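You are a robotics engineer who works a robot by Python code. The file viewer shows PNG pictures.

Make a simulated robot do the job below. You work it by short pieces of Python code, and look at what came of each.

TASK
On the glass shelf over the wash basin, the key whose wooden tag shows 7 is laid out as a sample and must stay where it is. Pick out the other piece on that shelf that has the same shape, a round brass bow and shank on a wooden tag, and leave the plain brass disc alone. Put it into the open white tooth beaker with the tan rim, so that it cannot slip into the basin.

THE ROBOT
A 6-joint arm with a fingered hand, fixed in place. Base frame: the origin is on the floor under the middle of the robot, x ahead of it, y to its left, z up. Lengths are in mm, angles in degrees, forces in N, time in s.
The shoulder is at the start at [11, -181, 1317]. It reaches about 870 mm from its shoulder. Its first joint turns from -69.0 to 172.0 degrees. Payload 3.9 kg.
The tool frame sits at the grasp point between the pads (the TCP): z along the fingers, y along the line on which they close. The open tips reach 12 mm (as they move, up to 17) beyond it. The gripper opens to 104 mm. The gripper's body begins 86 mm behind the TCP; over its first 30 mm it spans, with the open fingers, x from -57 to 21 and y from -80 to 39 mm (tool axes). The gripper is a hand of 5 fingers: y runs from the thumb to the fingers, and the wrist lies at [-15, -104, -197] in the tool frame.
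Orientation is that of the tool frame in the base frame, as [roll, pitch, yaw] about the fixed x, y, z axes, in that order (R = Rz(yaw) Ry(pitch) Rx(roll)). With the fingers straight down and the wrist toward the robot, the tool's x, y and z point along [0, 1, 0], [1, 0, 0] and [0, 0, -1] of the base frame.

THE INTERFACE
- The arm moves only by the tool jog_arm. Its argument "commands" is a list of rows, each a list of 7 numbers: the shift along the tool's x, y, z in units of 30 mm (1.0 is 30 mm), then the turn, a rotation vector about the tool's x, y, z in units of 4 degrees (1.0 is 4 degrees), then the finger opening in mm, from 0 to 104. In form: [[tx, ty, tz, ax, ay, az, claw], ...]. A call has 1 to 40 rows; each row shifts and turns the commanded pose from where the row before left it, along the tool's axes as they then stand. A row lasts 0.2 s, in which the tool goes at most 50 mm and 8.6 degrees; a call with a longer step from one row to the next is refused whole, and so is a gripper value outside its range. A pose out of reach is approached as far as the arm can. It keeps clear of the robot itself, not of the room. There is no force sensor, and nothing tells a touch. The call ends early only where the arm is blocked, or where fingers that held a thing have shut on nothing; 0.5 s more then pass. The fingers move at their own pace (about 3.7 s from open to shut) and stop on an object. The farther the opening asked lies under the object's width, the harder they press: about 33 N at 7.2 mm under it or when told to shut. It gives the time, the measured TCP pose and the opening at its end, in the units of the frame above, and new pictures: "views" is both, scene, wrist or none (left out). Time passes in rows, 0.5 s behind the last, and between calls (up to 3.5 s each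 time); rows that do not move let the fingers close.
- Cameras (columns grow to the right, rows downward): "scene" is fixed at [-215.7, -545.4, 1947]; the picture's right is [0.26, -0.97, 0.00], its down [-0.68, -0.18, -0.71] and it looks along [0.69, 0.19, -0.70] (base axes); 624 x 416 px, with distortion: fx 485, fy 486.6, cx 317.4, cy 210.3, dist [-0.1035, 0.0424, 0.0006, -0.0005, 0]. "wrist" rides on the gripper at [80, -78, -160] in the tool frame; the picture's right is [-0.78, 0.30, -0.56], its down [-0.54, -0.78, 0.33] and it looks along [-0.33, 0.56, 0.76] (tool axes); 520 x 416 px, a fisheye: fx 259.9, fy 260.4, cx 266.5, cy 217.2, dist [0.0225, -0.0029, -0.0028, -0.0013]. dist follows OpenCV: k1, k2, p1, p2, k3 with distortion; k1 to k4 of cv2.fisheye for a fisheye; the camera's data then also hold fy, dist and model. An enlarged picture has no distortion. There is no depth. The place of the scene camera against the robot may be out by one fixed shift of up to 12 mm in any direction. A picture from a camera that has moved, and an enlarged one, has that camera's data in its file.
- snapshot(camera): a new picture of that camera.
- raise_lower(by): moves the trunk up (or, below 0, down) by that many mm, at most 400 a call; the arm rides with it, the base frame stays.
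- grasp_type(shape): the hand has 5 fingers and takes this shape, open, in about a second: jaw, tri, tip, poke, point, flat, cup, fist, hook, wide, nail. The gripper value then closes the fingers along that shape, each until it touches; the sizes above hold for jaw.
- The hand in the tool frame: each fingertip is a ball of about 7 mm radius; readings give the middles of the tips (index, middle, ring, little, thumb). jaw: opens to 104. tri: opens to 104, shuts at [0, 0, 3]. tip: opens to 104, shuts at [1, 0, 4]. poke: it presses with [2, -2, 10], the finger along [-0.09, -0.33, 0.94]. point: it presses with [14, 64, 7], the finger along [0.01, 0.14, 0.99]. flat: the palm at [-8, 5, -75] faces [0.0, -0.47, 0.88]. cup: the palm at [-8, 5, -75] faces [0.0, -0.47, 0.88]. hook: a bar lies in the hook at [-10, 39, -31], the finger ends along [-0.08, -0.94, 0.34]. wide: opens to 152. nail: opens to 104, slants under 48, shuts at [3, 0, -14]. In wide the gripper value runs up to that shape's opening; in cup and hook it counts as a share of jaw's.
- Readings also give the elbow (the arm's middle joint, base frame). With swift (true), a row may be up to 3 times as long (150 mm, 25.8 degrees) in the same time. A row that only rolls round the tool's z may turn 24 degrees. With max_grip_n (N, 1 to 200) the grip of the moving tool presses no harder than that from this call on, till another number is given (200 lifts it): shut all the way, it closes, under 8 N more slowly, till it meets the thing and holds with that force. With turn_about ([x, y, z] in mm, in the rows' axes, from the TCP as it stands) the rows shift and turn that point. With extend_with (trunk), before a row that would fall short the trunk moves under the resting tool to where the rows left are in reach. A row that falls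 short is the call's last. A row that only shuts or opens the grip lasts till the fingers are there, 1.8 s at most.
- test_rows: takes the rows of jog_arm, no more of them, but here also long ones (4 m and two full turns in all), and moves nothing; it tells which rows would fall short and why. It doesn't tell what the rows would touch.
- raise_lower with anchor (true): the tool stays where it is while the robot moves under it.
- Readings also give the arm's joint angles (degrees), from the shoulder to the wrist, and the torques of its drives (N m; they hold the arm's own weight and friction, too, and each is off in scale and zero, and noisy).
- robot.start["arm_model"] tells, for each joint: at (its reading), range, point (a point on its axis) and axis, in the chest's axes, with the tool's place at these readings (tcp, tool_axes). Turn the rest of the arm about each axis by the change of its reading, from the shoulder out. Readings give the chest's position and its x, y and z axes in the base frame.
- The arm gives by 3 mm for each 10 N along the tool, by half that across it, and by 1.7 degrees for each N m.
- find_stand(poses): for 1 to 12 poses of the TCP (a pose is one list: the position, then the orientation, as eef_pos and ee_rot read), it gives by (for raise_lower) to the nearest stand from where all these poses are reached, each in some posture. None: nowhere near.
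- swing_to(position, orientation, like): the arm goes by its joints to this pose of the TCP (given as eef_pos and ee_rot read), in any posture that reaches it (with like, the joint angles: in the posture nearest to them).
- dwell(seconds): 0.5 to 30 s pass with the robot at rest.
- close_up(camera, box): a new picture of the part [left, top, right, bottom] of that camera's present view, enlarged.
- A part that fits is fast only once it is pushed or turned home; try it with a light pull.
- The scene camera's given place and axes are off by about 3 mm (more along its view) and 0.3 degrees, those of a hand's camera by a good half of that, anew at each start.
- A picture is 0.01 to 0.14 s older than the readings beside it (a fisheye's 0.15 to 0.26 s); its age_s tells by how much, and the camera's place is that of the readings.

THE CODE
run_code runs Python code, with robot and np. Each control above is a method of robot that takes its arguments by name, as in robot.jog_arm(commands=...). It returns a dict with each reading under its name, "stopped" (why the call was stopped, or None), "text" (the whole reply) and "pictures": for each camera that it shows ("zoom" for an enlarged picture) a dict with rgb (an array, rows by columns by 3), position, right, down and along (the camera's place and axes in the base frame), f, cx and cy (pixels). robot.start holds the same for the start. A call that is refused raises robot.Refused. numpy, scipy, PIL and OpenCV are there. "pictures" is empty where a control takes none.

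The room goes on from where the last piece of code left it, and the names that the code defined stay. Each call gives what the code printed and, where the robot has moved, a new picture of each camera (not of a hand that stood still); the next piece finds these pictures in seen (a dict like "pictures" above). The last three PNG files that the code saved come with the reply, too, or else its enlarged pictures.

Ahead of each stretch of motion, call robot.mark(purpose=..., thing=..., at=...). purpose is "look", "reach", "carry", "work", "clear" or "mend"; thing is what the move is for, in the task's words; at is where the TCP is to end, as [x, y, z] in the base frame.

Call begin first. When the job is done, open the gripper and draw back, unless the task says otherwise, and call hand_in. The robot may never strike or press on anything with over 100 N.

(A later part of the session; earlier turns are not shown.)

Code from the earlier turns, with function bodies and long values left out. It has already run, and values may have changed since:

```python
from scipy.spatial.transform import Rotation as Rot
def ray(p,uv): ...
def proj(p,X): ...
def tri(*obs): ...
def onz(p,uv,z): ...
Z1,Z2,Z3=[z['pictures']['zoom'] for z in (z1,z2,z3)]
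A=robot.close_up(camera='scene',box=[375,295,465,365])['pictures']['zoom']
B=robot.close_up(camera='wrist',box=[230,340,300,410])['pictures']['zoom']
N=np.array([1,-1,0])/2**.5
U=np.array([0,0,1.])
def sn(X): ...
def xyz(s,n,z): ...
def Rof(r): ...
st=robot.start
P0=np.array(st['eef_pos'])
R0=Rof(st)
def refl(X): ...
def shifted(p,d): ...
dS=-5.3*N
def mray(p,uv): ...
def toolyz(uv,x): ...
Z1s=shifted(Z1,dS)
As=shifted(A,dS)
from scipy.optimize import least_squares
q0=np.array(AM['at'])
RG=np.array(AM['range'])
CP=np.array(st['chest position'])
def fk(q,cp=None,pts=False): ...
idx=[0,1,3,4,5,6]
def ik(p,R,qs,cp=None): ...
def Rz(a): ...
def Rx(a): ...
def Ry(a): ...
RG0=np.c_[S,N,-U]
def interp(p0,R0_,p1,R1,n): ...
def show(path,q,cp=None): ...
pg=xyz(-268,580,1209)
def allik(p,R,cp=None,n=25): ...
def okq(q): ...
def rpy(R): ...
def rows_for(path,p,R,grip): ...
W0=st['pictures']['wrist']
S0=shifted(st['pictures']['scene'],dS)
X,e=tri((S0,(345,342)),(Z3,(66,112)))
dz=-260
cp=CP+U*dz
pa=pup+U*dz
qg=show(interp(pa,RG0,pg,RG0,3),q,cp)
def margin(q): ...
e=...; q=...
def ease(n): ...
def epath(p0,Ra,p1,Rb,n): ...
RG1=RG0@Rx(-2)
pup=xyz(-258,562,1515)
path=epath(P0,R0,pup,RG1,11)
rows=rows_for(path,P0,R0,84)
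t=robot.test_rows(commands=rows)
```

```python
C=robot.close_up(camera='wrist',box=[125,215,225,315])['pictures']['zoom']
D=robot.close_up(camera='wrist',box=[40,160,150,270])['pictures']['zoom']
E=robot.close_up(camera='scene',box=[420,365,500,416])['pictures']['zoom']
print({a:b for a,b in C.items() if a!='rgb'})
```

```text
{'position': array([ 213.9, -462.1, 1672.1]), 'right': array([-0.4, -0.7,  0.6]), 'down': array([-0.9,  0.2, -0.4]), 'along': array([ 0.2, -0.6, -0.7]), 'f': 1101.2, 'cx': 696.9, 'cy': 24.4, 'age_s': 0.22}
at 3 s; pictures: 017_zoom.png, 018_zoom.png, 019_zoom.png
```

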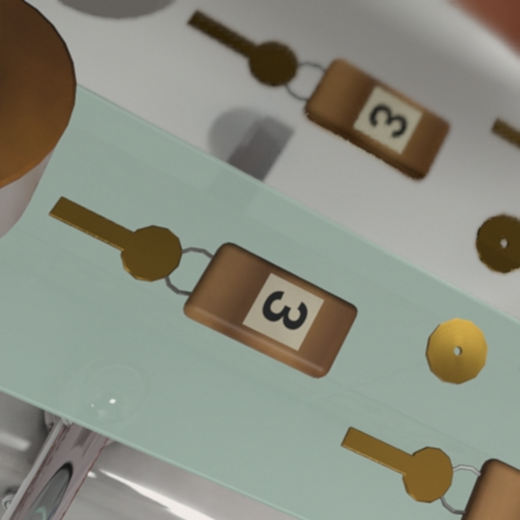

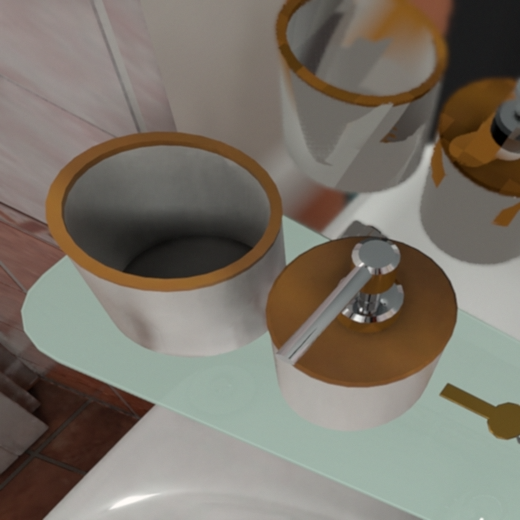

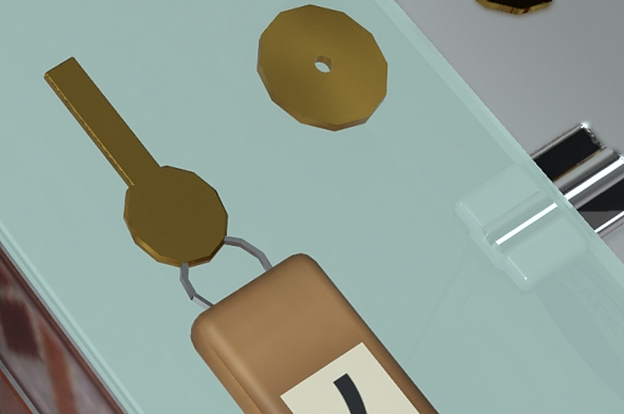

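```python
obs=[('lab1',(285,251),(219,267),(247.5,326.5)),('lab2',(343.5,218),(270.5,227.5),(270.5,272.5)),('lab3',(396,280),(296.5,305),(324,298)),('lab4',(336,314.5),(245,349),(303.5,350.5)),('bow',(224,145),(186,109),(151.5,252.5))]
for nm,a,b,c in obs:
    X,e=tri((C,c),(B,b));X2,e2=tri((C,c),(B,b),(As,a));print(nm,sn(X),e,sn(X2),e2)
for nm,b,c in [('disc',(370,486),(458,351)),('mdisc',(477.5,374),(503.5,243.5)),('m3',(454.5,126),(387.5,120)),('7tip',(217,499),(346,436))]:
    X,e=tri((C,c),(B,b));print(nm,sn(X),e)
print('tag',[sn(onz(C,uv,1204)) for uv in [(184,310),(225,241),(358,306),(324,379),(290,271),(254,349),(343,343),(203,276)]])
print('tip',sn(onz(C,(56,206),1198)))
def fitcirc(pts):
    pts=np.array(pts)[:,:2];f=lambda x:np.linalg.norm(pts-x[:2],axis=1)-x[2]
    return least_squares(f,np.r_[pts.mean(0),30]).x
for z in (1292,1296,1300):
    print(z,fitcirc([sn(onz(D,uv,z)) for uv in [(47,210),(165,132),(283,210),(170,290),(75,152),(250,160)]]),fitcirc([sn(onz(Z3,uv,z)) for uv in [(183,80),(275,90),(228,35),(230,138)]]),fitcirc([sn(onz(Z1s,uv,z)) for uv in [(145,125),(274,135),(205,82),(212,180)]]))
print('inner',fitcirc([sn(onz(D,uv,1297)) for uv in [(63,207),(165,146),(270,210),(170,277)]]))
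X,e=tri((D,(376,256)),(Z1s,(306,136)));print('pump',sn(X),e)
X,e=tri((D,(284,358)),(Z1s,(224,175)));print('nozzle',sn(X),e)
```

```text
lab1 [-245.7  591.6 1206.8] [1.7, 1.7] [-245.3  591.4 1208.5] [2.0, 1.5, 0.8]
lab2 [-243.2  611.7 1211.5] [0.5, 0.5] [-244.5  613.6 1208.1] [1.4, 0.3, 1.2]
lab3 [-267.1  612.  1211.8] [0.2, 0.2] [-268.7  613.9 1208.3] [1.2, 0.2, 1.0]
lab4 [-270.3  592.1 1206.7] [1.0, 1.0] [-269.5  591.6 1208.8] [1.2, 0.9, 0.4]
bow [-201.   600.9 1201.5] [0.7, 0.7] [-201.8  602.6 1198.7] [1.5, 0.4, 1.3]
disc [-331.9  621.2 1202.2] [0.8, 0.8]
mdisc [-331.4  674.7 1202.1] [0.8, 0.8]
m3 [-254.9  693.7 1212.8] [0.5, 0.5]
7tip [-303.2  571.7 1199.2] [1.1, 1.1]
tag [array([-222.9,  586. , 1204. ]), array([-222.7,  616.3, 1204. ]), array([-283.1,  617.5, 1204. ]), array([-284.1,  585.6, 1204. ]), array([-251.2,  617.5, 1204. ]), array([-253.6,  584.3, 1204. ]), array([-284.4,  601.4, 1204. ]), array([-222.4,  600.4, 1204. ])]
tip [-163.1  600.9 1198. ]
1292 [-38.7 592.5  35.7] [-42.6 597.7  36.4] [-38.  597.6  35.8]
1296 [-40.2 591.3  35.3] [-42.6 595.3  35.9] [-41.1 595.4  35.5]
1300 [-41.6 590.1  34.9] [-42.6 592.9  35.5] [-44.1 593.1  35.3]
inner [-41.4 590.9  30. ]
pump [-122.1  590.4 1368. ] [2.0, 2.0]
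nozzle [-121.4  544.8 1365.3] [1.5, 1.5]
at 3 s; pictures: none, as the robot has not moved
```

```python
robot.mark(purpose='reach',thing='key with the wooden tag 3',at=[float(v) for v in pup-U*260])
r=robot.raise_lower(by=-100);print(r['text']);p=np.array(r['eef_pos']);print(sn(p))
if r['stopped'] is None and np.linalg.norm(p-(pup-U*100))<5 and abs(r['chest axes'][2][0])<0.03 and abs(r['chest position'][0]+30)<10:
    r=robot.raise_lower(by=-160);print(r['text']);p=np.array(r['eef_pos']);print(sn(p))
```

```text
t: 5.2
eef_pos: [215.0, -577.5, 1417.9]
ee_rot: [177.9, 0.1, 45.2]
gripper_width: 83.9
shape: jaw
fingertips: [[6.4, 48.9, 4.1], [-10.8, 49.0, 4.3], [-27.0, 50.7, -0.5], [-42.9, 49.8, -14.8], [-0.6, -50.3, 3.3]]
joint angles: [43.4, 128.2, 0.0, 94.1, 101.9, -98.6, 36.8]
joint torques: [0.64, 11.05, -0.18, -1.78, -1.26, 0.6, 0.03]
elbow: [-88.0, -440.9, 1388.7]
trunk travel left (down, up): [-319.0, 138.0]
chest position: [-17.3, -3.8, 1213.8]
chest axes: [[0.9987, 0.0002, -0.0511], [0.0, 1.0, 0.0037], [0.0511, -0.0037, 0.9987]]
[-256.3  560.4 1417.9]
at 5 s; pictures: scene, wrist
```

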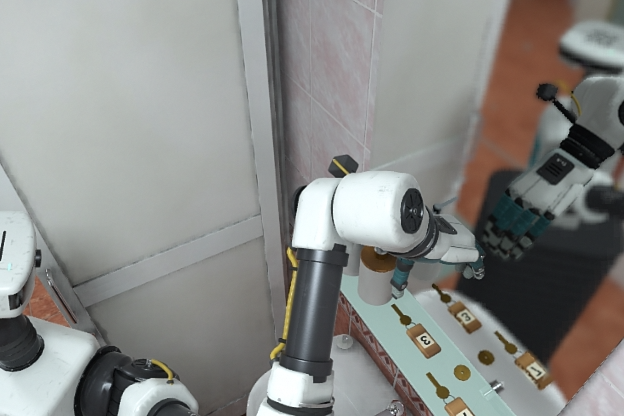

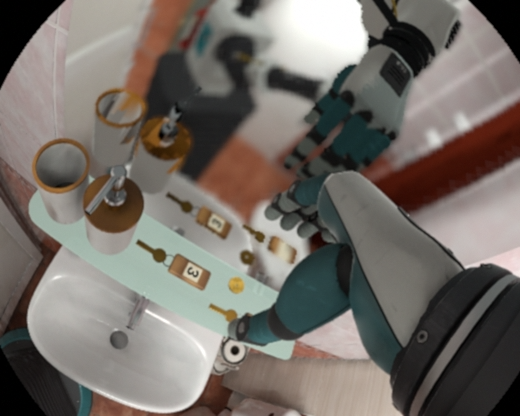

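```python
F=robot.close_up(camera='wrist',box=[130,190,260,320])['pictures']['zoom']
G=robot.close_up(camera='wrist',box=[20,120,150,250])['pictures']['zoom']
for dz,dx in [(-250,35),(-265,40),(-280,45),(-265,55),(-280,60)]:
    q,e=ik(xyz(-254,582,1208),RG1,qg,CP+np.array([dx,-4,dz*1.03]));print(dz,dx,q,e,margin(q))
print(robot.find_stand(poses=[list(xyz(-254,582,1208))+list(rpy(RG1))])['text'])
```

```text
-250 35 [  60.8  102.1    0.   103.6   79.4 -120.6   38.1] 2.649872696515368e-10 -5.614888450407236
-265 40 [  54.9  110.9    0.   101.1   86.8 -113.1   38.2] 4.050677137254548e-12 1.8692247246211053
-280 45 [  50.6  117.2    0.    98.2   92.  -108.3   37. ] 3.5727803188155295e-12 6.7439938646544135
-265 55 [  58.8  109.     0.   101.8   85.2 -117.    37.2] 2.3124319640553636e-10 -2.0261228057521947
-280 60 [  54.   115.9    0.    98.9   90.9 -111.4   36.2] 1.743325432942356e-09 3.5678707094020297
by: -200.0
at 5 s; pictures: scene, wrist, 022_zoom.png, 023_zoom.png
```

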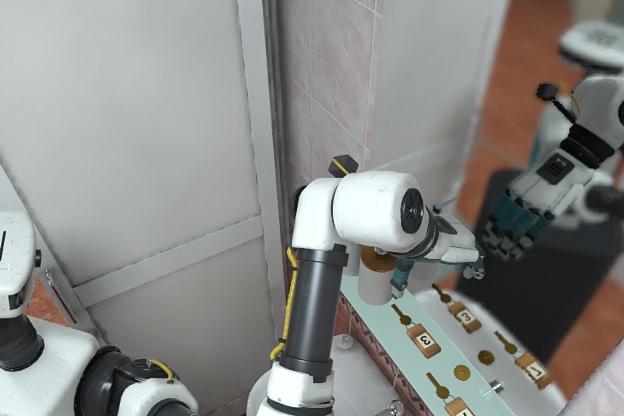

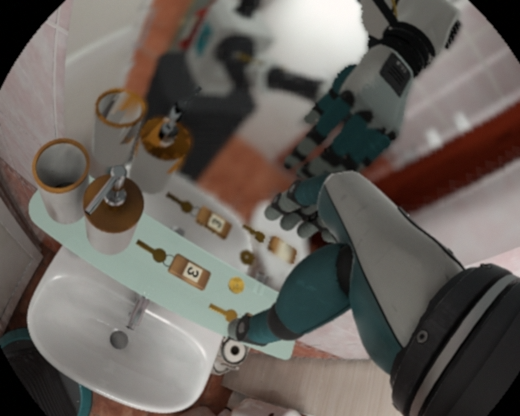

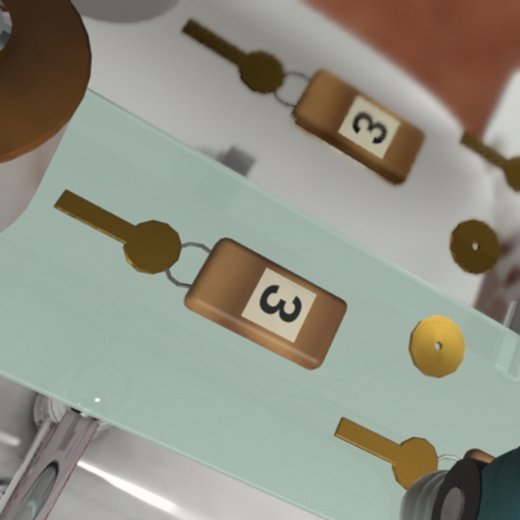

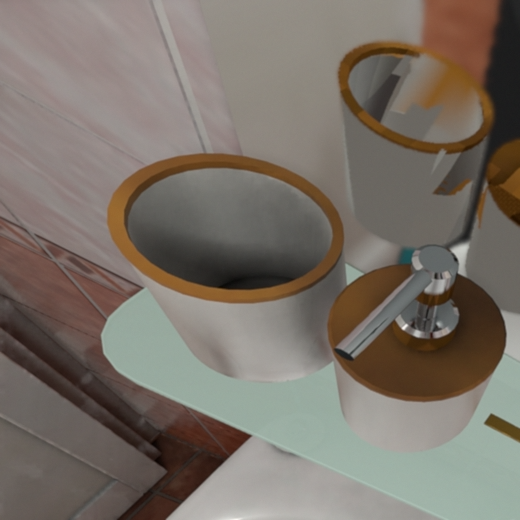

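```python
robot.mark(purpose='reach',thing='key with the wooden tag 3',at=[float(v) for v in p-U*176])
r=robot.raise_lower(by=-178);print(r['text']);p=np.array(r['eef_pos']);print(sn(p))
Hh=robot.close_up(camera='wrist',box=[150,130,350,330])['pictures']['zoom']
I=robot.close_up(camera='scene',box=[380,260,510,390])['pictures']['zoom']
```

```text
t: 8.0
eef_pos: [216.7, -576.4, 1238.4]
ee_rot: [178.1, -0.1, 45.2]
gripper_width: 83.9
shape: jaw
fingertips: [[6.4, 48.9, 4.1], [-10.8, 49.0, 4.3], [-27.0, 50.7, -0.5], [-42.9, 49.8, -14.8], [-0.6, -50.3, 3.3]]
joint angles: [61.6, 129.7, 0.0, 92.5, 102.9, -104.4, 32.6]
joint torques: [-2.66, 9.74, -0.3, -1.21, -1.1, 0.64, -0.01]
elbow: [-57.6, -436.3, 1185.1]
trunk travel left (down, up): [-141.0, 316.0]
chest position: [38.8, -4.3, 1028.4]
chest axes: [[0.9662, 0.001, -0.2579], [0.0001, 1.0, 0.004], [0.2579, -0.0039, 0.9662]]
[-254.3  560.8 1238.4]
at 8 s; pictures: scene, wrist, 027_zoom.png, 028_zoom.png
```

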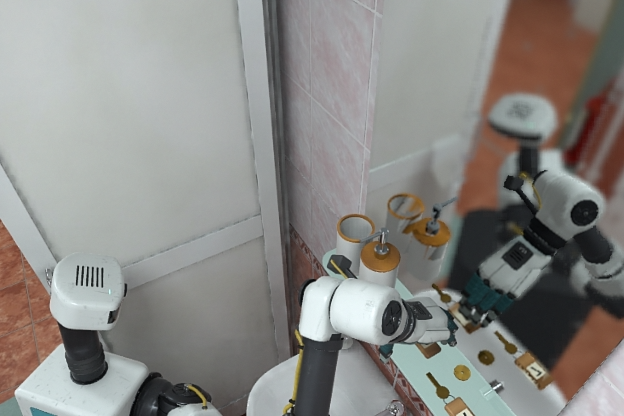

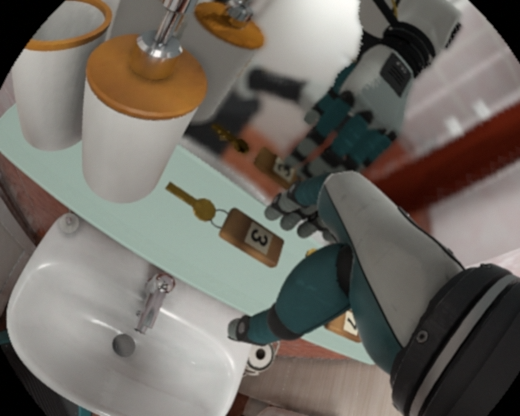

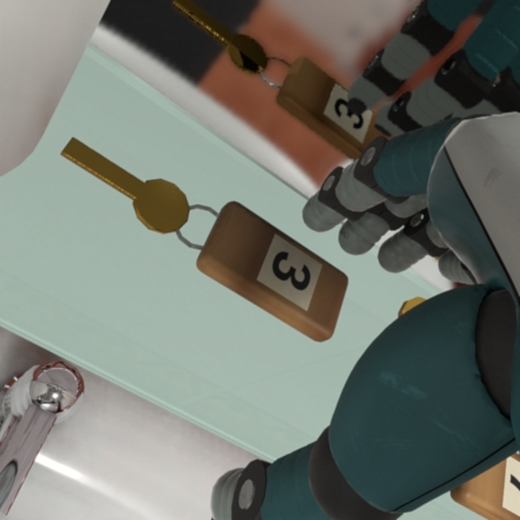

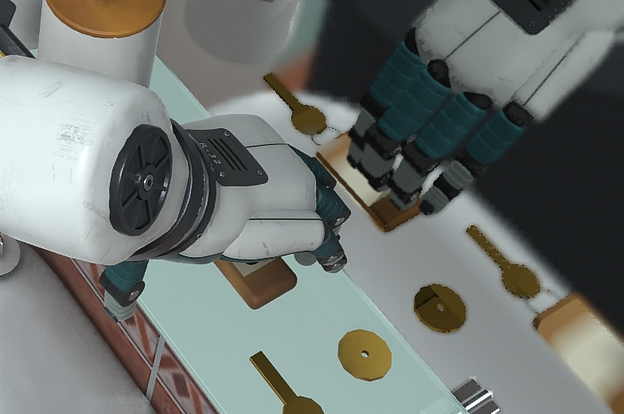

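```python
J1=robot.close_up(camera='wrist',box=[205,185,305,285])['pictures']['zoom']
J2=robot.close_up(camera='wrist',box=[250,115,370,245])['pictures']['zoom']
Rn=Rof(r)
for t in r['fingertips']:
    X=p+Rn@np.array(t);print(sn(X),proj(Hh,X),proj(J1,X),proj(J2,X),proj(J2,refl(X)))
J3=robot.close_up(camera='scene',box=[430,280,490,330])['pictures']['zoom']
```

```text
[-247.8  609.8 1235.9] [316.8 211.3] [341.7 139.6] [ 97.1 394.3] [176.1 174.5]
[-265.   610.  1235.7] [352.  236.1] [418.2 193.7] [152.6 433.5] [220.  212.3]
[-281.2  611.6 1240.5] [393.  251.1] [507.3 226.2] [217.4 457.2] [271.  241.3]
[-297.1  610.2 1254.8] [449.7 263.8] [630.5 254. ] [306.9 477.3] [347.5 246.9]
[-255.1  510.6 1233.4] [234.9 499.4] [163.6 766.2] [-32.3 849.5] [250.5  15.6]
at 8 s; pictures: 030_zoom.png, 031_zoom.png, 032_zoom.png
```

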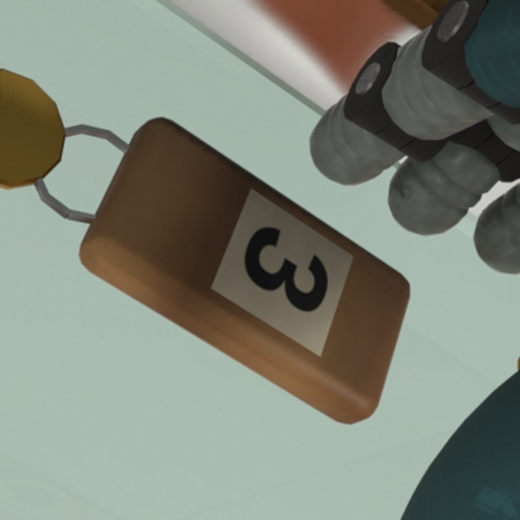

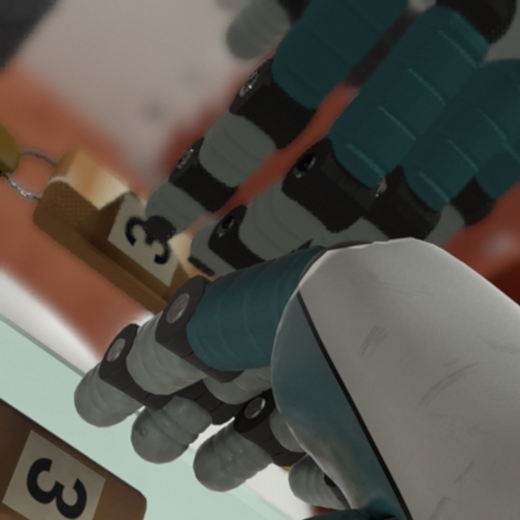

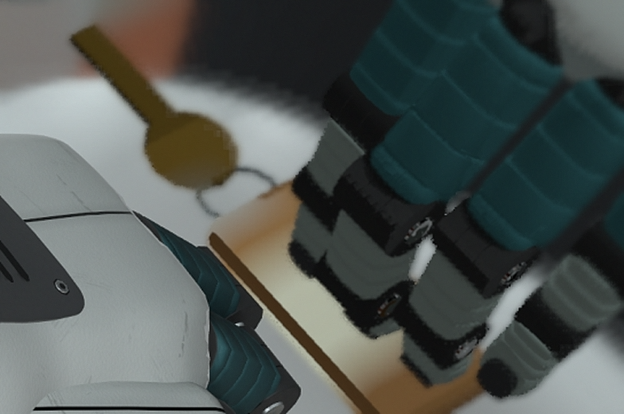

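```python
OB={ # name: list of (pic,kind,uv,mirrored)
'lab1':[(A,'s',(285,251),0),(B,'w',(219,267),0),(C,'w',(247.5,326.5),0),(F,'w',(242,314.5),0),(J1,'w',(211.5,288.5),0)],
'lab2':[(A,'s',(343.5,218),0),(B,'w',(270.5,227.5),0),(C,'w',(270.5,272.5),0),(F,'w',(264,267),0),(J1,'w',(251.5,189),0)],
'lab3':[(A,'s',(396,280),0),(B,'w',(296.5,305),0),(C,'w',(324,298),0),(F,'w',(316.5,294),0),(J1,'w',(353,256),0)],
'lab4':[(A,'s',(336,314.5),0),(B,'w',(245,349),0),(C,'w',(303.5,350.5),0),(F,'w',(296.5,341.5),0),(J1,'w',(321,355.5),0)],
'bow':[(A,'s',(224,145),0),(B,'w',(186,109),0),(C,'w',(151.5,252.5),0),(F,'w',(152,246),0),(Hh,'w',(161,204.5),0),(F,'w',(261,71),1),(C,'w',(273,63),1),(Hh,'w',(248,52),1)],
'disc':[(Z2,'s',(363.5,266),0),(B,'w',(370,486),0),(C,'w',(458,351),0),(F,'w',(438,346),0),(Z2,'s',(440.5,218),1),(B,'w',(477.5,374),1),(C,'w',(503.5,243.5),1),(F,'w',(475.5,246),1)],
'tip':[(A,'s',(150,55),0),(C,'w',(56,206),0),(F,'w',(60,197.5),0),(Hh,'w',(67.5,145),0)],
'iDIP':[(J2,'w',(118,349),0),(J2,'w',(187,158),1)],
'iPIP':[(J2,'w',(179,307),0),(J2,'w',(251,83),1)],
}
def adj(pc,d):
    M=np.c_[pc['right'],pc['down'],pc['along']];M2=M@Rot.from_rotvec(np.radians(d[3:])).as_matrix()
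    q=dict(pc);q['position']=pc['position']+M@d[:3];q['right'],q['down'],q['along']=M2.T;return q
names=list(OB)
X0=np.array([xyz(-250,600,1205) for _ in names])
def res(x):
    dw,ds,nm=x[:6],x[6:12],x[12];X=x[13:].reshape(-1,3);o=[]
    for i,k in enumerate(names):
        for pc,kind,uv,m in OB[k]:
            Y=X[i]-2*(X[i]@N-nm)*N if m else X[i]
            c=adj(pc,dw if kind=='w' else ds);dist=np.linalg.norm(Y-c['position'])
            o+=list((proj(c,Y)-uv)/c['f']*dist/(0.3+dist*0.0012))
    return np.r_[o,dw[:3]/1.8,dw[3:]/0.18,ds[:3]/7,ds[3:]/0.3]
sol=least_squares(res,np.r_[np.zeros(12),650,X0.ravel()])
print(sol.cost,np.round(sol.x[:13],2).tolist())
cov=np.linalg.inv(sol.jac.T@sol.jac);sd=np.sqrt(np.diag(cov))
for i,k in enumerate(names):
    X=sol.x[13+3*i:16+3*i];print(k,sn(X),sd[13+3*i:16+3*i],Rn.T@(X-p))
NM=sol.x[12];DW=sol.x[:6];DS=sol.x[6:12]
def toolyz2(pc,uv,x):
    o,d=mray(pc,uv);o=Rn.T@(o-p);d=Rn.T@d
    return o+d*(x-o[0])/d[0]
for x in (-3,-2,-1):print('midPIP',toolyz2(adj(J2,DW),(305,164),x),'midDIP',toolyz2(adj(J2,DW),(228,226),x))
for x in (-19,-20):print('midPIP scene',toolyz2(adj(J3,DS),(419,232),x),'DIP',toolyz2(adj(J3,DS),(390,305),x))
print('tag',[sn(onz(adj(J1,DW),uv,z)) for uv,z in [((105,195),1207),((290,197),1206.5),((395,350),1205),((210,347),1198)]])
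```

```text
24.92241264802739 [-2.88, -4.23, 0.07, -0.37, -0.04, -0.12, -5.85, 1.03, 0.14, -0.02, -0.21, 0.01, 646.15]
lab1 [-242.4  589.  1208.7] [1.  1.2 2.5] [11.8 27.2 30.6]
lab2 [-241.5  610.1 1210.1] [1.  1.3 2.4] [12.7 48.4 29.9]
lab3 [-265.9  610.6 1209.9] [1.  1.3 2.4] [-11.7  48.7  30.1]
lab4 [-266.9  589.3 1208.9] [0.9 1.3 2.4] [-12.7  27.5  30.4]
bow [-199.   599.1 1200.7] [1.1 1.  2.2] [55.1 37.2 39. ]
disc [-330.   619.3 1201.9] [1.  1.4 2.4] [-75.9  57.   38.3]
tip [-160.7  599.3 1200. ] [1.3 1.1 3. ] [93.4 37.5 39.8]
iDIP [-237.9  612.1 1250.8] [1.1 1.2 2. ] [ 16.3  51.8 -10.7]
iPIP [-235.5  607.6 1275.8] [1.1 1.1 1.9] [ 18.7  48.1 -35.8]
midPIP [ -3.   57.  -34.6] midDIP [-3.  58.7 -7.7]
midPIP [ -2.   59.3 -35.9] midDIP [-2.  61.  -9.3]
midPIP [ -1.   61.6 -37.2] midDIP [ -1.   63.3 -10.9]
midPIP scene [-19.   61.2 -37.1] DIP [-19.   60.2 -10.4]
midPIP scene [-20.   62.9 -39.6] DIP [-20.   62.  -12.9]
tag [array([-218.7,  594.3, 1207. ]), array([-251.1,  616. , 1206.5]), array([-283.3,  601.1, 1205. ]), array([-250.5,  584.9, 1198. ])]
at 8 s; pictures: none, as the robot has not moved
```

```python
RG2=RG0@Rx(-1)
pg=xyz(-252,571.5,1210)
c0=sn(p)
ks=[(0.15,0.04),(0.5,0.16),(0.85,0.35),(1,0.58),(1,0.8),(1,0.94),(1,1)]
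rv=Rot.from_matrix(Rn.T@RG2).as_rotvec()
path=[(xyz(c0[0]+(-252-c0[0])*a,c0[1]+(571.5-c0[1])*a,c0[2]+(1210-c0[2])*b),Rn@Rot.from_rotvec(rv*a).as_matrix()) for a,b in ks]
rows=rows_for(path,p,Rn,94)
t=robot.test_rows(commands=rows_for(path+[(xyz(-252,588,1208),RG2)],p,Rn,94));print(t['text'])
if 'every row is in reach' in t['text']:
    robot.mark(purpose='reach',thing='key with the wooden tag 3',at=[float(v) for v in pg])
    r=robot.jog_arm(commands=rows);print(r['text']);p=np.array(r['eef_pos']);Rn=Rof(r);print(sn(p))
    for t in r['fingertips']: print(sn(p+Rn@np.array(t)))
    K1=robot.close_up(camera='wrist',box=[205,135,345,275])['pictures']['zoom']
    K2=robot.close_up(camera='scene',box=[380,280,500,380])['pictures']['zoom']
```

```text
every row is in reach
fingertips at the last pose, as now bent (base frame): [[275.0, -626.0, 1204.0], [263.0, -638.0, 1204.0], [253.0, -650.0, 1208.0], [241.0, -661.0, 1224.0], [201.0, -560.0, 1203.0]]
t: 9.6
eef_pos: [226.4, -582.3, 1210.4]
ee_rot: [178.6, 0.0, 44.7]
gripper_width: 94.3
shape: jaw
fingertips: [[5.9, 53.5, 4.1], [-11.1, 54.2, 4.2], [-27.1, 54.2, 0.1], [-43.3, 54.3, -17.4], [0.0, -54.9, 3.1]]
joint angles: [66.2, 121.7, 0.0, 97.4, 96.1, -109.1, 35.8]
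joint torques: [-1.95, 8.79, 0.01, -0.62, -0.61, 0.1, 0.0]
elbow: [-42.0, -467.3, 1152.5]
joints allow a turn about the tool's z of: [20.0, -80.0]
trunk travel left (down, up): [-141.0, 316.0]
chest position: [39.0, -3.8, 1028.5]
chest axes: [[0.9661, 0.0009, -0.258], [0.0, 1.0, 0.0035], [0.258, -0.0033, 0.9661]]
[-251.7  571.8 1210.4]
[-246.   625.5 1207.6]
[-263.   626.1 1207.5]
[-279.   625.9 1211.6]
[-295.2  625.5 1229.1]
[-251.4  517.  1206. ]
at 10 s; pictures: scene, wrist, 035_zoom.png, 036_zoom.png
```

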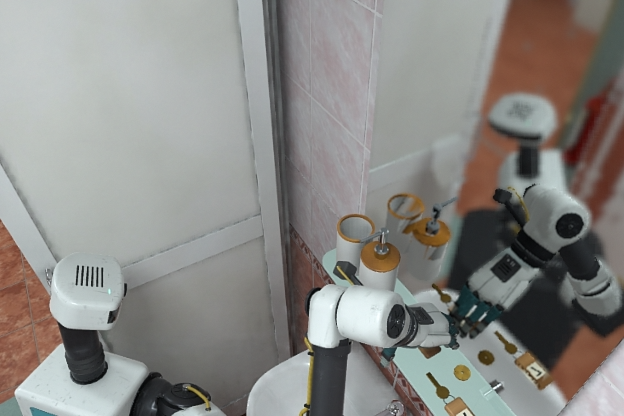

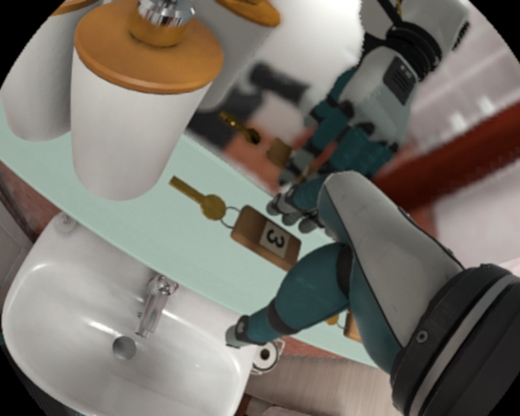

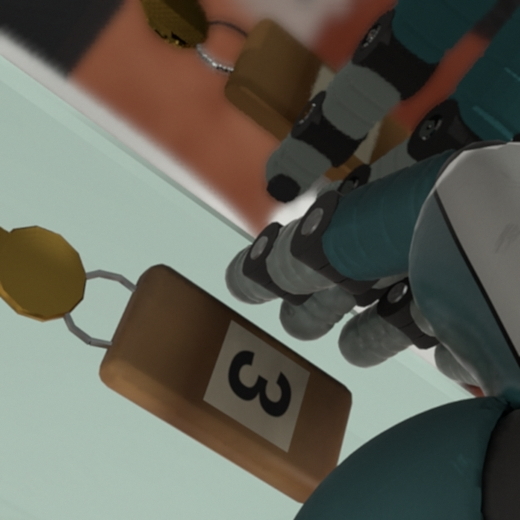

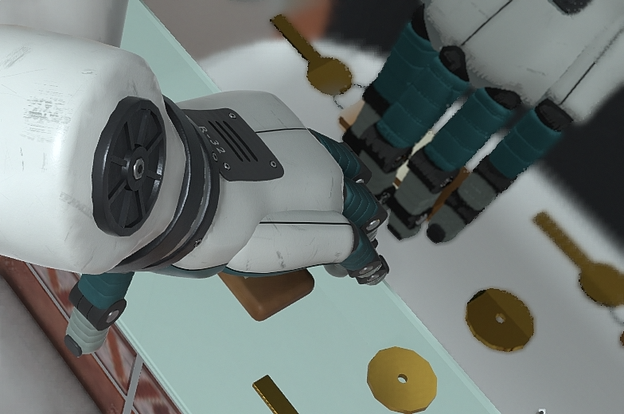

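```python
for k,uv in zip(['lab1','lab2','lab3','lab4'],[(203.5,399.5),(232,320),(308.5,372.5),(289,451.5)]):
    print(k,proj(adj(K1,DW),sol.x[13+3*names.index(k):16+3*names.index(k)]),uv)
    OB[k].append((K1,'w',uv,0))
OB['iDIP2']=[(K1,'w',(260,247),0),(K1,'w',(306,110),1)]
OB['iPIP2']=[(K1,'w',(313,221),0),(K1,'w',(371,37),1)]
names=list(OB)
def res2(x):
    X=x[13:].reshape(-1,3);z=X[:4,2]
    it=p+Rn@np.array(r['fingertips'][0]);th=p+Rn@np.array(r['fingertips'][4])
    e1=(proj(adj(K1,x[:6]),it)-np.array([252,276]))/4.0
    e2=(proj(adj(K2,x[6:12]),th)-np.array([84,334]))/4.0
    return np.r_[res(x),(z-z.mean())/0.15,e1,e2]
sol=least_squares(res2,np.r_[sol.x,sol.x[-6:]])
print(sol.cost,np.round(sol.x[:13],2).tolist(),sol.fun[-4:])
sd=np.sqrt(np.diag(np.linalg.inv(sol.jac.T@sol.jac)))
for i,k in enumerate(names):
    X=sol.x[13+3*i:16+3*i];print(k,sn(X),sd[13+3*i:16+3*i],Rn.T@(X-p))
NM=sol.x[12];DW=sol.x[:6];DS=sol.x[6:12]
print('midPIP',toolyz2(adj(K1,DW),(431,125),-2))
K3=robot.close_up(camera='wrist',box=[205,285,285,365])['pictures']['zoom']
print(proj(adj(K3,DW),p+Rn@np.array(r['fingertips'][4])),K3['f'])
```

```text
lab1 [210.2 401.4] (203.5, 399.5)
lab2 [236.9 321.8] (232, 320)
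lab3 [315.2 373.8] (308.5, 372.5)
lab4 [294.7 453.1] (289, 451.5)
35.948116398841556 [-1.55, -3.42, -0.28, -0.36, -0.03, 0.04, -5.63, 1.26, -1.1, -0.03, -0.16, 0.09, 646.35] [ 1.3  1.7 -0.3 -0.6]
lab1 [-243.4  589.  1208.6] [0.7 0.9 1.5] [ 8.4 17.1  2.2]
lab2 [-243.   610.9 1208.6] [0.7 1.  1.5] [ 8.9 39.   2.7]
lab3 [-267.3  611.1 1208.6] [0.7 1.  1.5] [-15.5  39.3   2.7]
lab4 [-268.   589.3 1208.6] [0.7 0.9 1.5] [-16.3  17.5   2.2]
bow [-200.2  599.2 1201. ] [0.8 0.8 1.6] [51.6 26.9 10.1]
disc [-331.4  619.4 1201.4] [0.8 1.2 1.8] [-79.5  47.8  10.2]
tip [-161.8  599.6 1199.9] [1.1 0.9 2.5] [90.  27.  11.1]
iDIP [-239.6  612.2 1251.1] [0.9 1.  1.4] [ 12.3  41.3 -39.7]
iPIP [-237.3  607.7 1276.1] [0.9 1.  1.3] [ 14.6  37.3 -64.8]
iDIP2 [-236.5  622.5 1222.1] [0.9 1.  1.4] [ 15.4  50.9 -10.4]
iPIP2 [-234.9  615.5 1246. ] [0.9 1.  1.4] [ 17.   44.4 -34.5]
midPIP [ -2.   63.8 -39.6]
[227.1 310.8] 1373.0
at 10 s; pictures: 038_zoom.png
```

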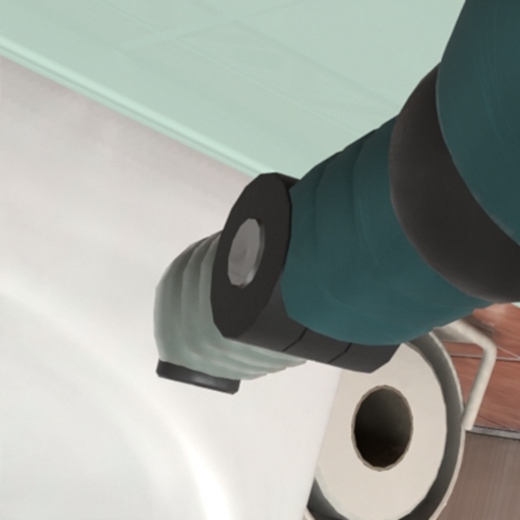

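```python
c0=sn(p);RG3=RG0@Rx(-0.8)
rv=Rot.from_matrix(Rn.T@RG3).as_rotvec()
gs=[89,84,79,74,69,64,59,54,49,44,39,34,29,22,22,22]
path=[]
for k in range(len(gs)):
    a=np.clip((k-0.5)/11,0,1);b=np.clip((k-5)/4,0,1)
    path.append((xyz(c0[0],c0[1]+(585-c0[1])*a,c0[2]+(1208.4-c0[2])*b),Rn@Rot.from_rotvec(rv*a).as_matrix()))
robot.mark(purpose='reach',thing='key with the wooden tag 3',at=[float(v) for v in path[-1][0]])
r=robot.jog_arm(commands=rows_for(path,p,Rn,gs),max_grip_n=14);print(r['text']);p=np.array(r['eef_pos']);Rn=Rof(r);print(sn(p))
for t in r['fingertips']: print(sn(p+Rn@np.array(t)))
K1=robot.close_up(camera='wrist',box=[160,160,340,340])['pictures']['zoom']
K2=robot.close_up(camera='scene',box=[380,280,500,380])['pictures']['zoom']
```

```text
t: 13.5
eef_pos: [232.2, -588.8, 1211.4]
ee_rot: [178.6, 0.0, 44.9]
gripper_width: 61.4
shape: jaw
fingertips: [[7.0, 35.3, 4.1], [-11.1, 36.1, 3.3], [-27.2, 36.0, -0.4], [-41.9, 38.4, -12.2], [1.0, -42.0, 2.9]]
joint angles: [64.5, 121.2, 0.0, 95.1, 95.2, -107.8, 34.2]
joint torques: [-4.2, 4.19, 0.02, -1.45, -1.15, 1.08, -0.13]
elbow: [-33.9, -463.1, 1153.4]
joints allow a turn about the tool's z of: [30.0, -70.0]
trunk travel left (down, up): [-141.0, 316.0]
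chest position: [37.8, -0.8, 1028.5]
chest axes: [[0.9666, 0.0001, -0.2562], [0.0, 1.0, 0.0005], [0.2562, -0.0005, 0.9666]]
[-252.2  580.5 1211.4]
[-245.2  615.9 1208.2]
[-263.3  616.7 1209. ]
[-279.4  616.5 1212.7]
[-294.1  618.6 1224.5]
[-251.1  538.6 1207.5]
at 14 s; pictures: scene, wrist, 040_zoom.png, 041_zoom.png
```

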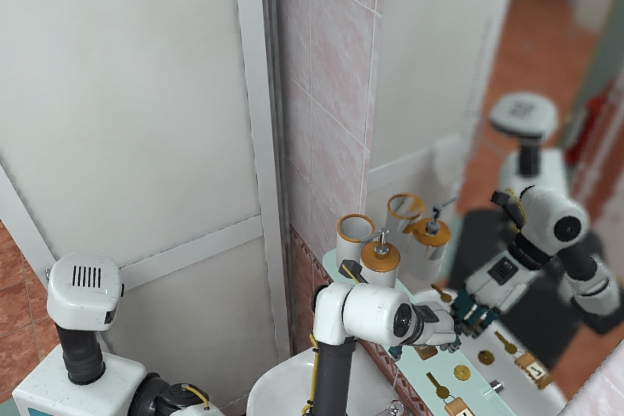

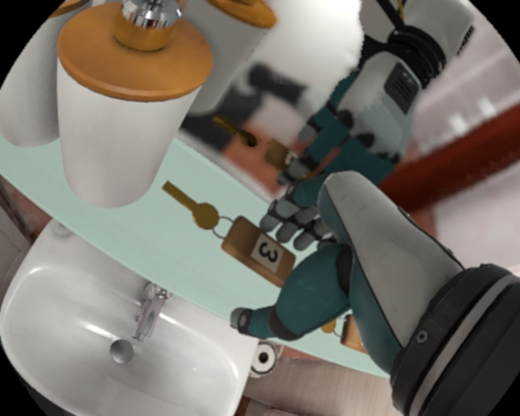

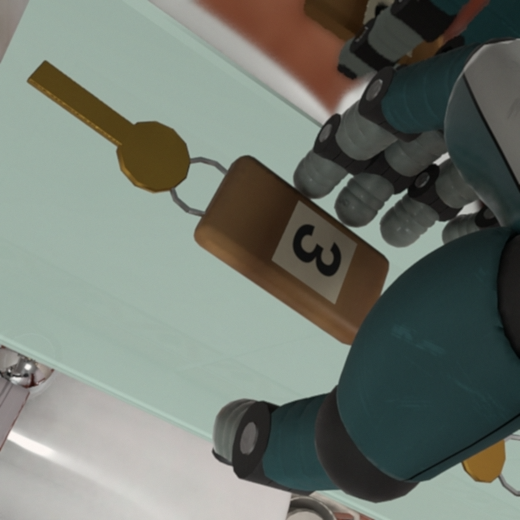

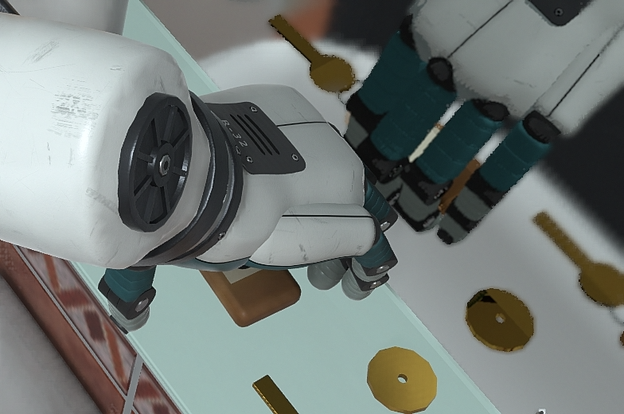

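```python
cP,cR=path[-1]
tP=cP-3*N+3.2*U;tR=cR@Rx(0.8)
path=interp(cP,cR,tP,tR,2)+[(tP,tR)]*4
robot.mark(purpose='reach',thing='key with the wooden tag 3',at=[float(v) for v in tP])
r=robot.jog_arm(commands=rows_for(path,cP,cR,[58,58,53,48,43,40]));print(r['text']);p=np.array(r['eef_pos']);Rn=Rof(r);print(sn(p),sn(tP))
cP,cR=tP,tR
for t in r['fingertips']: print(sn(p+Rn@np.array(t)))
K1=robot.close_up(camera='wrist',box=[160,160,340,340])['pictures']['zoom']
K2=robot.close_up(camera='scene',box=[380,280,500,380])['pictures']['zoom']
```

```text
t: 16.0
eef_pos: [233.4, -589.8, 1213.2]
ee_rot: [179.9, 0.1, 45.2]
gripper_width: 37.2
shape: jaw
fingertips: [[6.1, 26.5, 2.4], [-11.3, 26.2, 2.7], [-27.0, 27.7, -0.1], [-43.4, 30.1, -11.2], [0.1, -19.8, 2.3]]
joint angles: [62.5, 123.2, 0.0, 93.9, 97.5, -107.0, 33.7]
joint torques: [-1.92, 8.85, -0.26, -0.68, -0.47, 0.17, -0.09]
elbow: [-34.2, -456.8, 1162.2]
joints allow a turn about the tool's z of: [30.0, -70.0]
trunk travel left (down, up): [-141.0, 316.0]
chest position: [38.0, -2.7, 1027.8]
chest axes: [[0.9661, 0.0009, -0.2581], [0.0, 1.0, 0.0035], [0.2581, -0.0034, 0.9661]]
[-252.   582.1 1213.2] [-251.7  582.  1211.6]
[-245.8  608.6 1210.8]
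[-263.2  608.3 1210.6]
[-278.9  609.9 1213.4]
[-295.3  612.3 1224.5]
[-252.   562.3 1210.9]
at 16 s; pictures: scene, wrist, 044_zoom.png, 045_zoom.png
```

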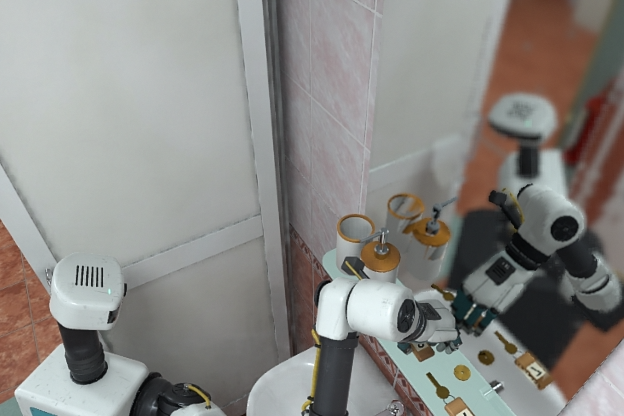

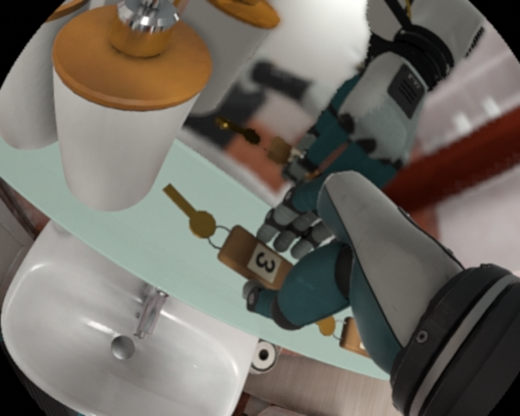

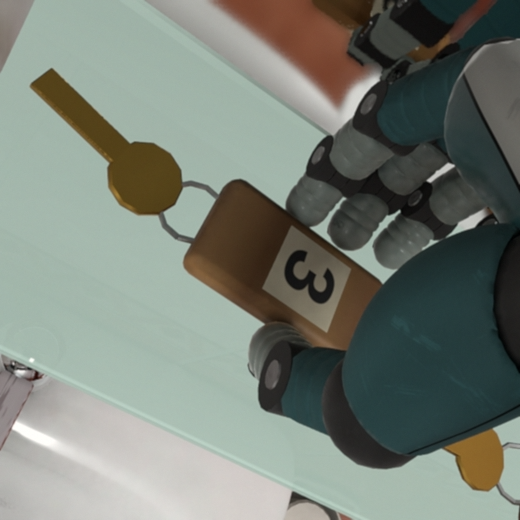

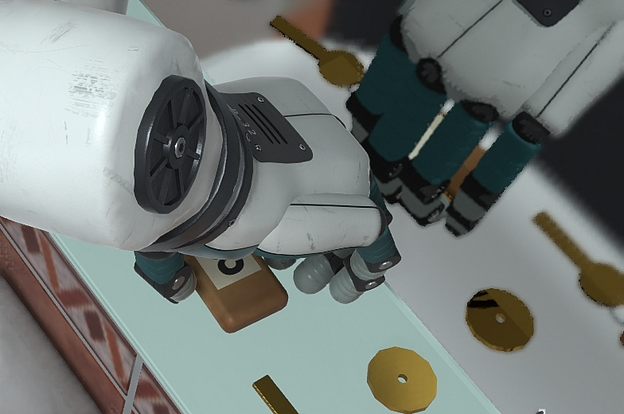

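```python
Kc=adj(K1,DW)
L=[sn(onz(Kc,uv,1208.6)) for uv in [(262,288),(291,226),(351,268),(326,333)]];print(L,np.mean(L,0),[np.linalg.norm(L[i]-L[i-1]) for i in range(4)])
print(sn(onz(Kc,(145,178),1201)),sn(onz(Kc,(42,77),1200.5)))
K3=robot.close_up(camera='wrist',box=[225,215,325,315])['pictures']['zoom']
K4=robot.close_up(camera='scene',box=[395,325,465,370])['pictures']['zoom']
for t in r['fingertips']:
    X=p+Rn@np.array(t);print(proj(adj(K3,DW),X),proj(adj(K4,DS),X),K3['f']/np.linalg.norm(X-K3['position']),K4['f']/((X-K4['position'])@K4['along']))
```

```text
[array([-240.8,  577.8, 1208.6]), array([-242.5,  599.9, 1208.6]), array([-266.9,  598.8, 1208.6]), array([-265.2,  575.9, 1208.6])] [-253.9  588.1 1208.6] [np.float64(24.475798730115503), np.float64(22.093971009432188), np.float64(24.484070793565166), np.float64(22.990313288171553)]
[-198.4  591.8 1201. ] [-160.9  601.8 1200.5]
[216.2 100.8] [271.7  81.2] 6.199284048625203 5.039510909744583
[295.8 156.1] [327.1 150.5] 5.99476436667374 5.104892329169794
[378.1 190.5] [388.2 202.4] 5.832294639361599 5.175098025928987
[496.2 211.2] [465.2 234.3] 5.777104267469528 5.286603333013529
[153.4 387.6] [103.9 210.9] 6.74697517136431 5.165393886509916
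at 16 s; pictures: 047_zoom.png, 048_zoom.png
```

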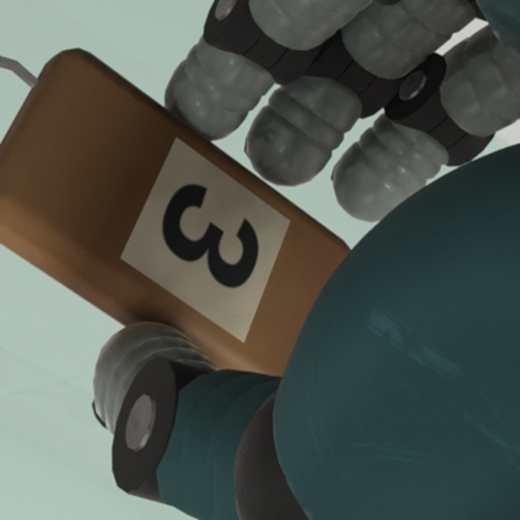

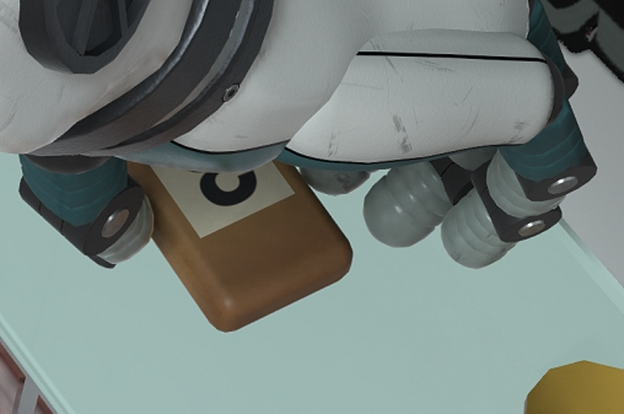

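```python
tP=cP-3.8*U+1.5*N;tR=cR@Rx(2)
path=interp(cP,cR,tP,tR,3)+[(tP,tR)]*5
robot.mark(purpose='reach',thing='key with the wooden tag 3',at=[float(v) for v in tP])
r=robot.jog_arm(commands=rows_for(path,cP,cR,[43,43,43,43,20,20,20,20]),max_grip_n=14);print(r['text']);p=np.array(r['eef_pos']);Rn=Rof(r);print(sn(p),sn(tP))
cP,cR=tP,tR
for t in r['fingertips']: print(sn(p+Rn@np.array(t)))
K3=robot.close_up(camera='wrist',box=[210,205,325,320])['pictures']['zoom']
K4=robot.close_up(camera='scene',box=[395,325,465,370])['pictures']['zoom']
```

```text
t: 18.1
eef_pos: [235.5, -592.5, 1211.6]
ee_rot: [-178.9, 0.0, 44.9]
gripper_width: 31.6
shape: jaw
fingertips: [[6.0, 23.9, 2.9], [-11.0, 20.3, 4.3], [-28.6, 18.7, 0.4], [-42.8, 20.5, -12.5], [0.9, -18.9, 2.0]]
joint angles: [60.9, 123.7, 0.0, 92.2, 98.5, -106.7, 33.1]
joint torques: [-3.78, 7.07, -0.2, 0.25, 0.86, -1.88, -0.28]
elbow: [-34.3, -456.9, 1168.3]
joints allow a turn about the tool's z of: [30.0, -70.0]
trunk travel left (down, up): [-141.0, 316.0]
chest position: [38.9, -2.9, 1028.0]
chest axes: [[0.9661, 0.0007, -0.2582], [0.0, 1.0, 0.0027], [0.2582, -0.0026, 0.9661]]
[-252.4  585.5 1211.6] [-251.7  583.5 1207.8]
[-246.5  609.3 1208.2]
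[-263.5  605.7 1206.9]
[-281.1  604.1 1210.8]
[-295.3  606.1 1223.7]
[-251.5  566.6 1210. ]
at 18 s; pictures: scene, wrist, 050_zoom.png, 051_zoom.png
```

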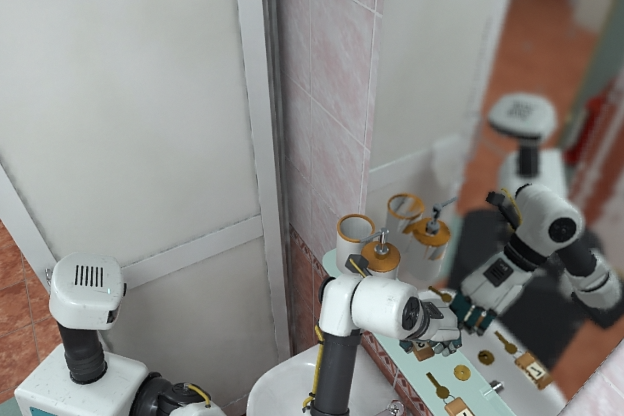

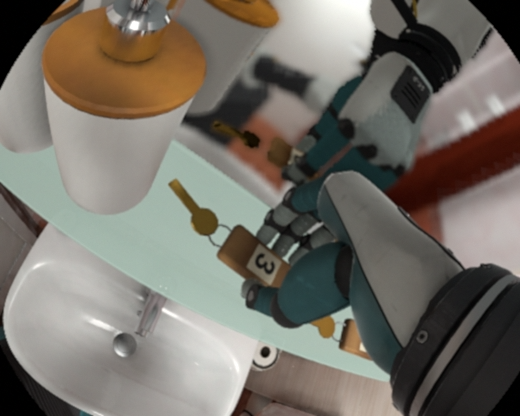

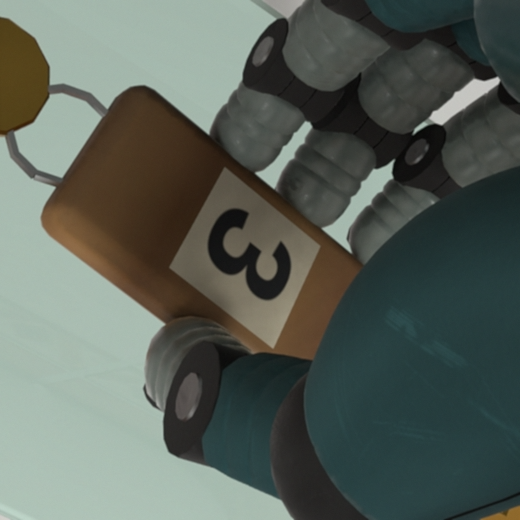

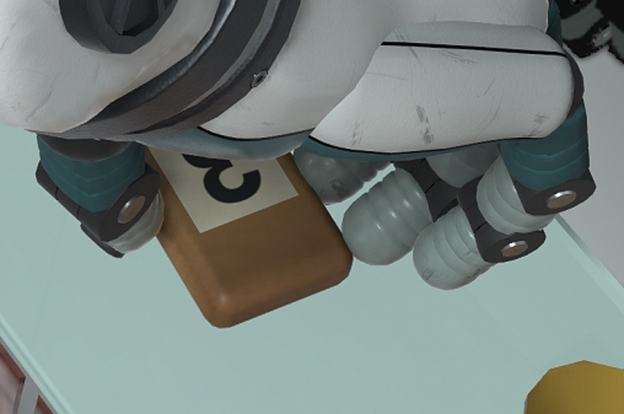

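```python
tP=cP+22*U-1*N
path=epath(cP,cR,tP,cR,6)
robot.mark(purpose='carry',thing='key with the wooden tag 3',at=[float(v) for v in tP])
r=robot.jog_arm(commands=rows_for(path,cP,cR,20));print(r['text']);p=np.array(r['eef_pos']);Rn=Rof(r);print(sn(p),sn(tP))
cP=tP
for t in r['fingertips']: print(sn(p+Rn@np.array(t)))
K3=robot.close_up(camera='wrist',box=[210,205,325,320])['pictures']['zoom']
K4=robot.close_up(camera='scene',box=[395,320,465,365])['pictures']['zoom']
K5=robot.close_up(camera='wrist',box=[205,95,325,215])['pictures']['zoom']
```

```text
t: 19.9
eef_pos: [234.4, -590.8, 1228.8]
ee_rot: [-177.8, 0.4, 45.3]
gripper_width: 18.5
shape: jaw
fingertips: [[5.2, 13.5, 1.1], [-10.6, 16.2, 3.0], [-27.4, 17.3, -0.2], [-42.8, 20.5, -12.5], [1.3, -5.1, 0.6]]
joint angles: [55.5, 129.3, 0.0, 87.4, 103.8, -103.7, 30.3]
joint torques: [-0.19, 11.21, -0.18, -1.02, -1.03, 0.66, 0.0]
elbow: [-34.7, -438.6, 1197.0]
joints allow a turn about the tool's z of: [40.0, -70.0]
trunk travel left (down, up): [-140.0, 317.0]
chest position: [39.5, -2.8, 1028.5]
chest axes: [[0.966, 0.0011, -0.2585], [0.0, 1.0, 0.0041], [0.2585, -0.0039, 0.966]]
stopped in row 6: the held thing left the tool; the commanded pose is now the measured one
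[-252.   583.5 1228.8] [-251.7  582.5 1229.8]
[-246.8  596.9 1227.1]
[-262.6  599.6 1225.3]
[-279.3  600.9 1228.5]
[-294.6  604.7 1240.8]
[-250.7  578.4 1228.4]
at 20 s; pictures: scene, wrist, 054_zoom.png, 055_zoom.png, 056_zoom.png
```

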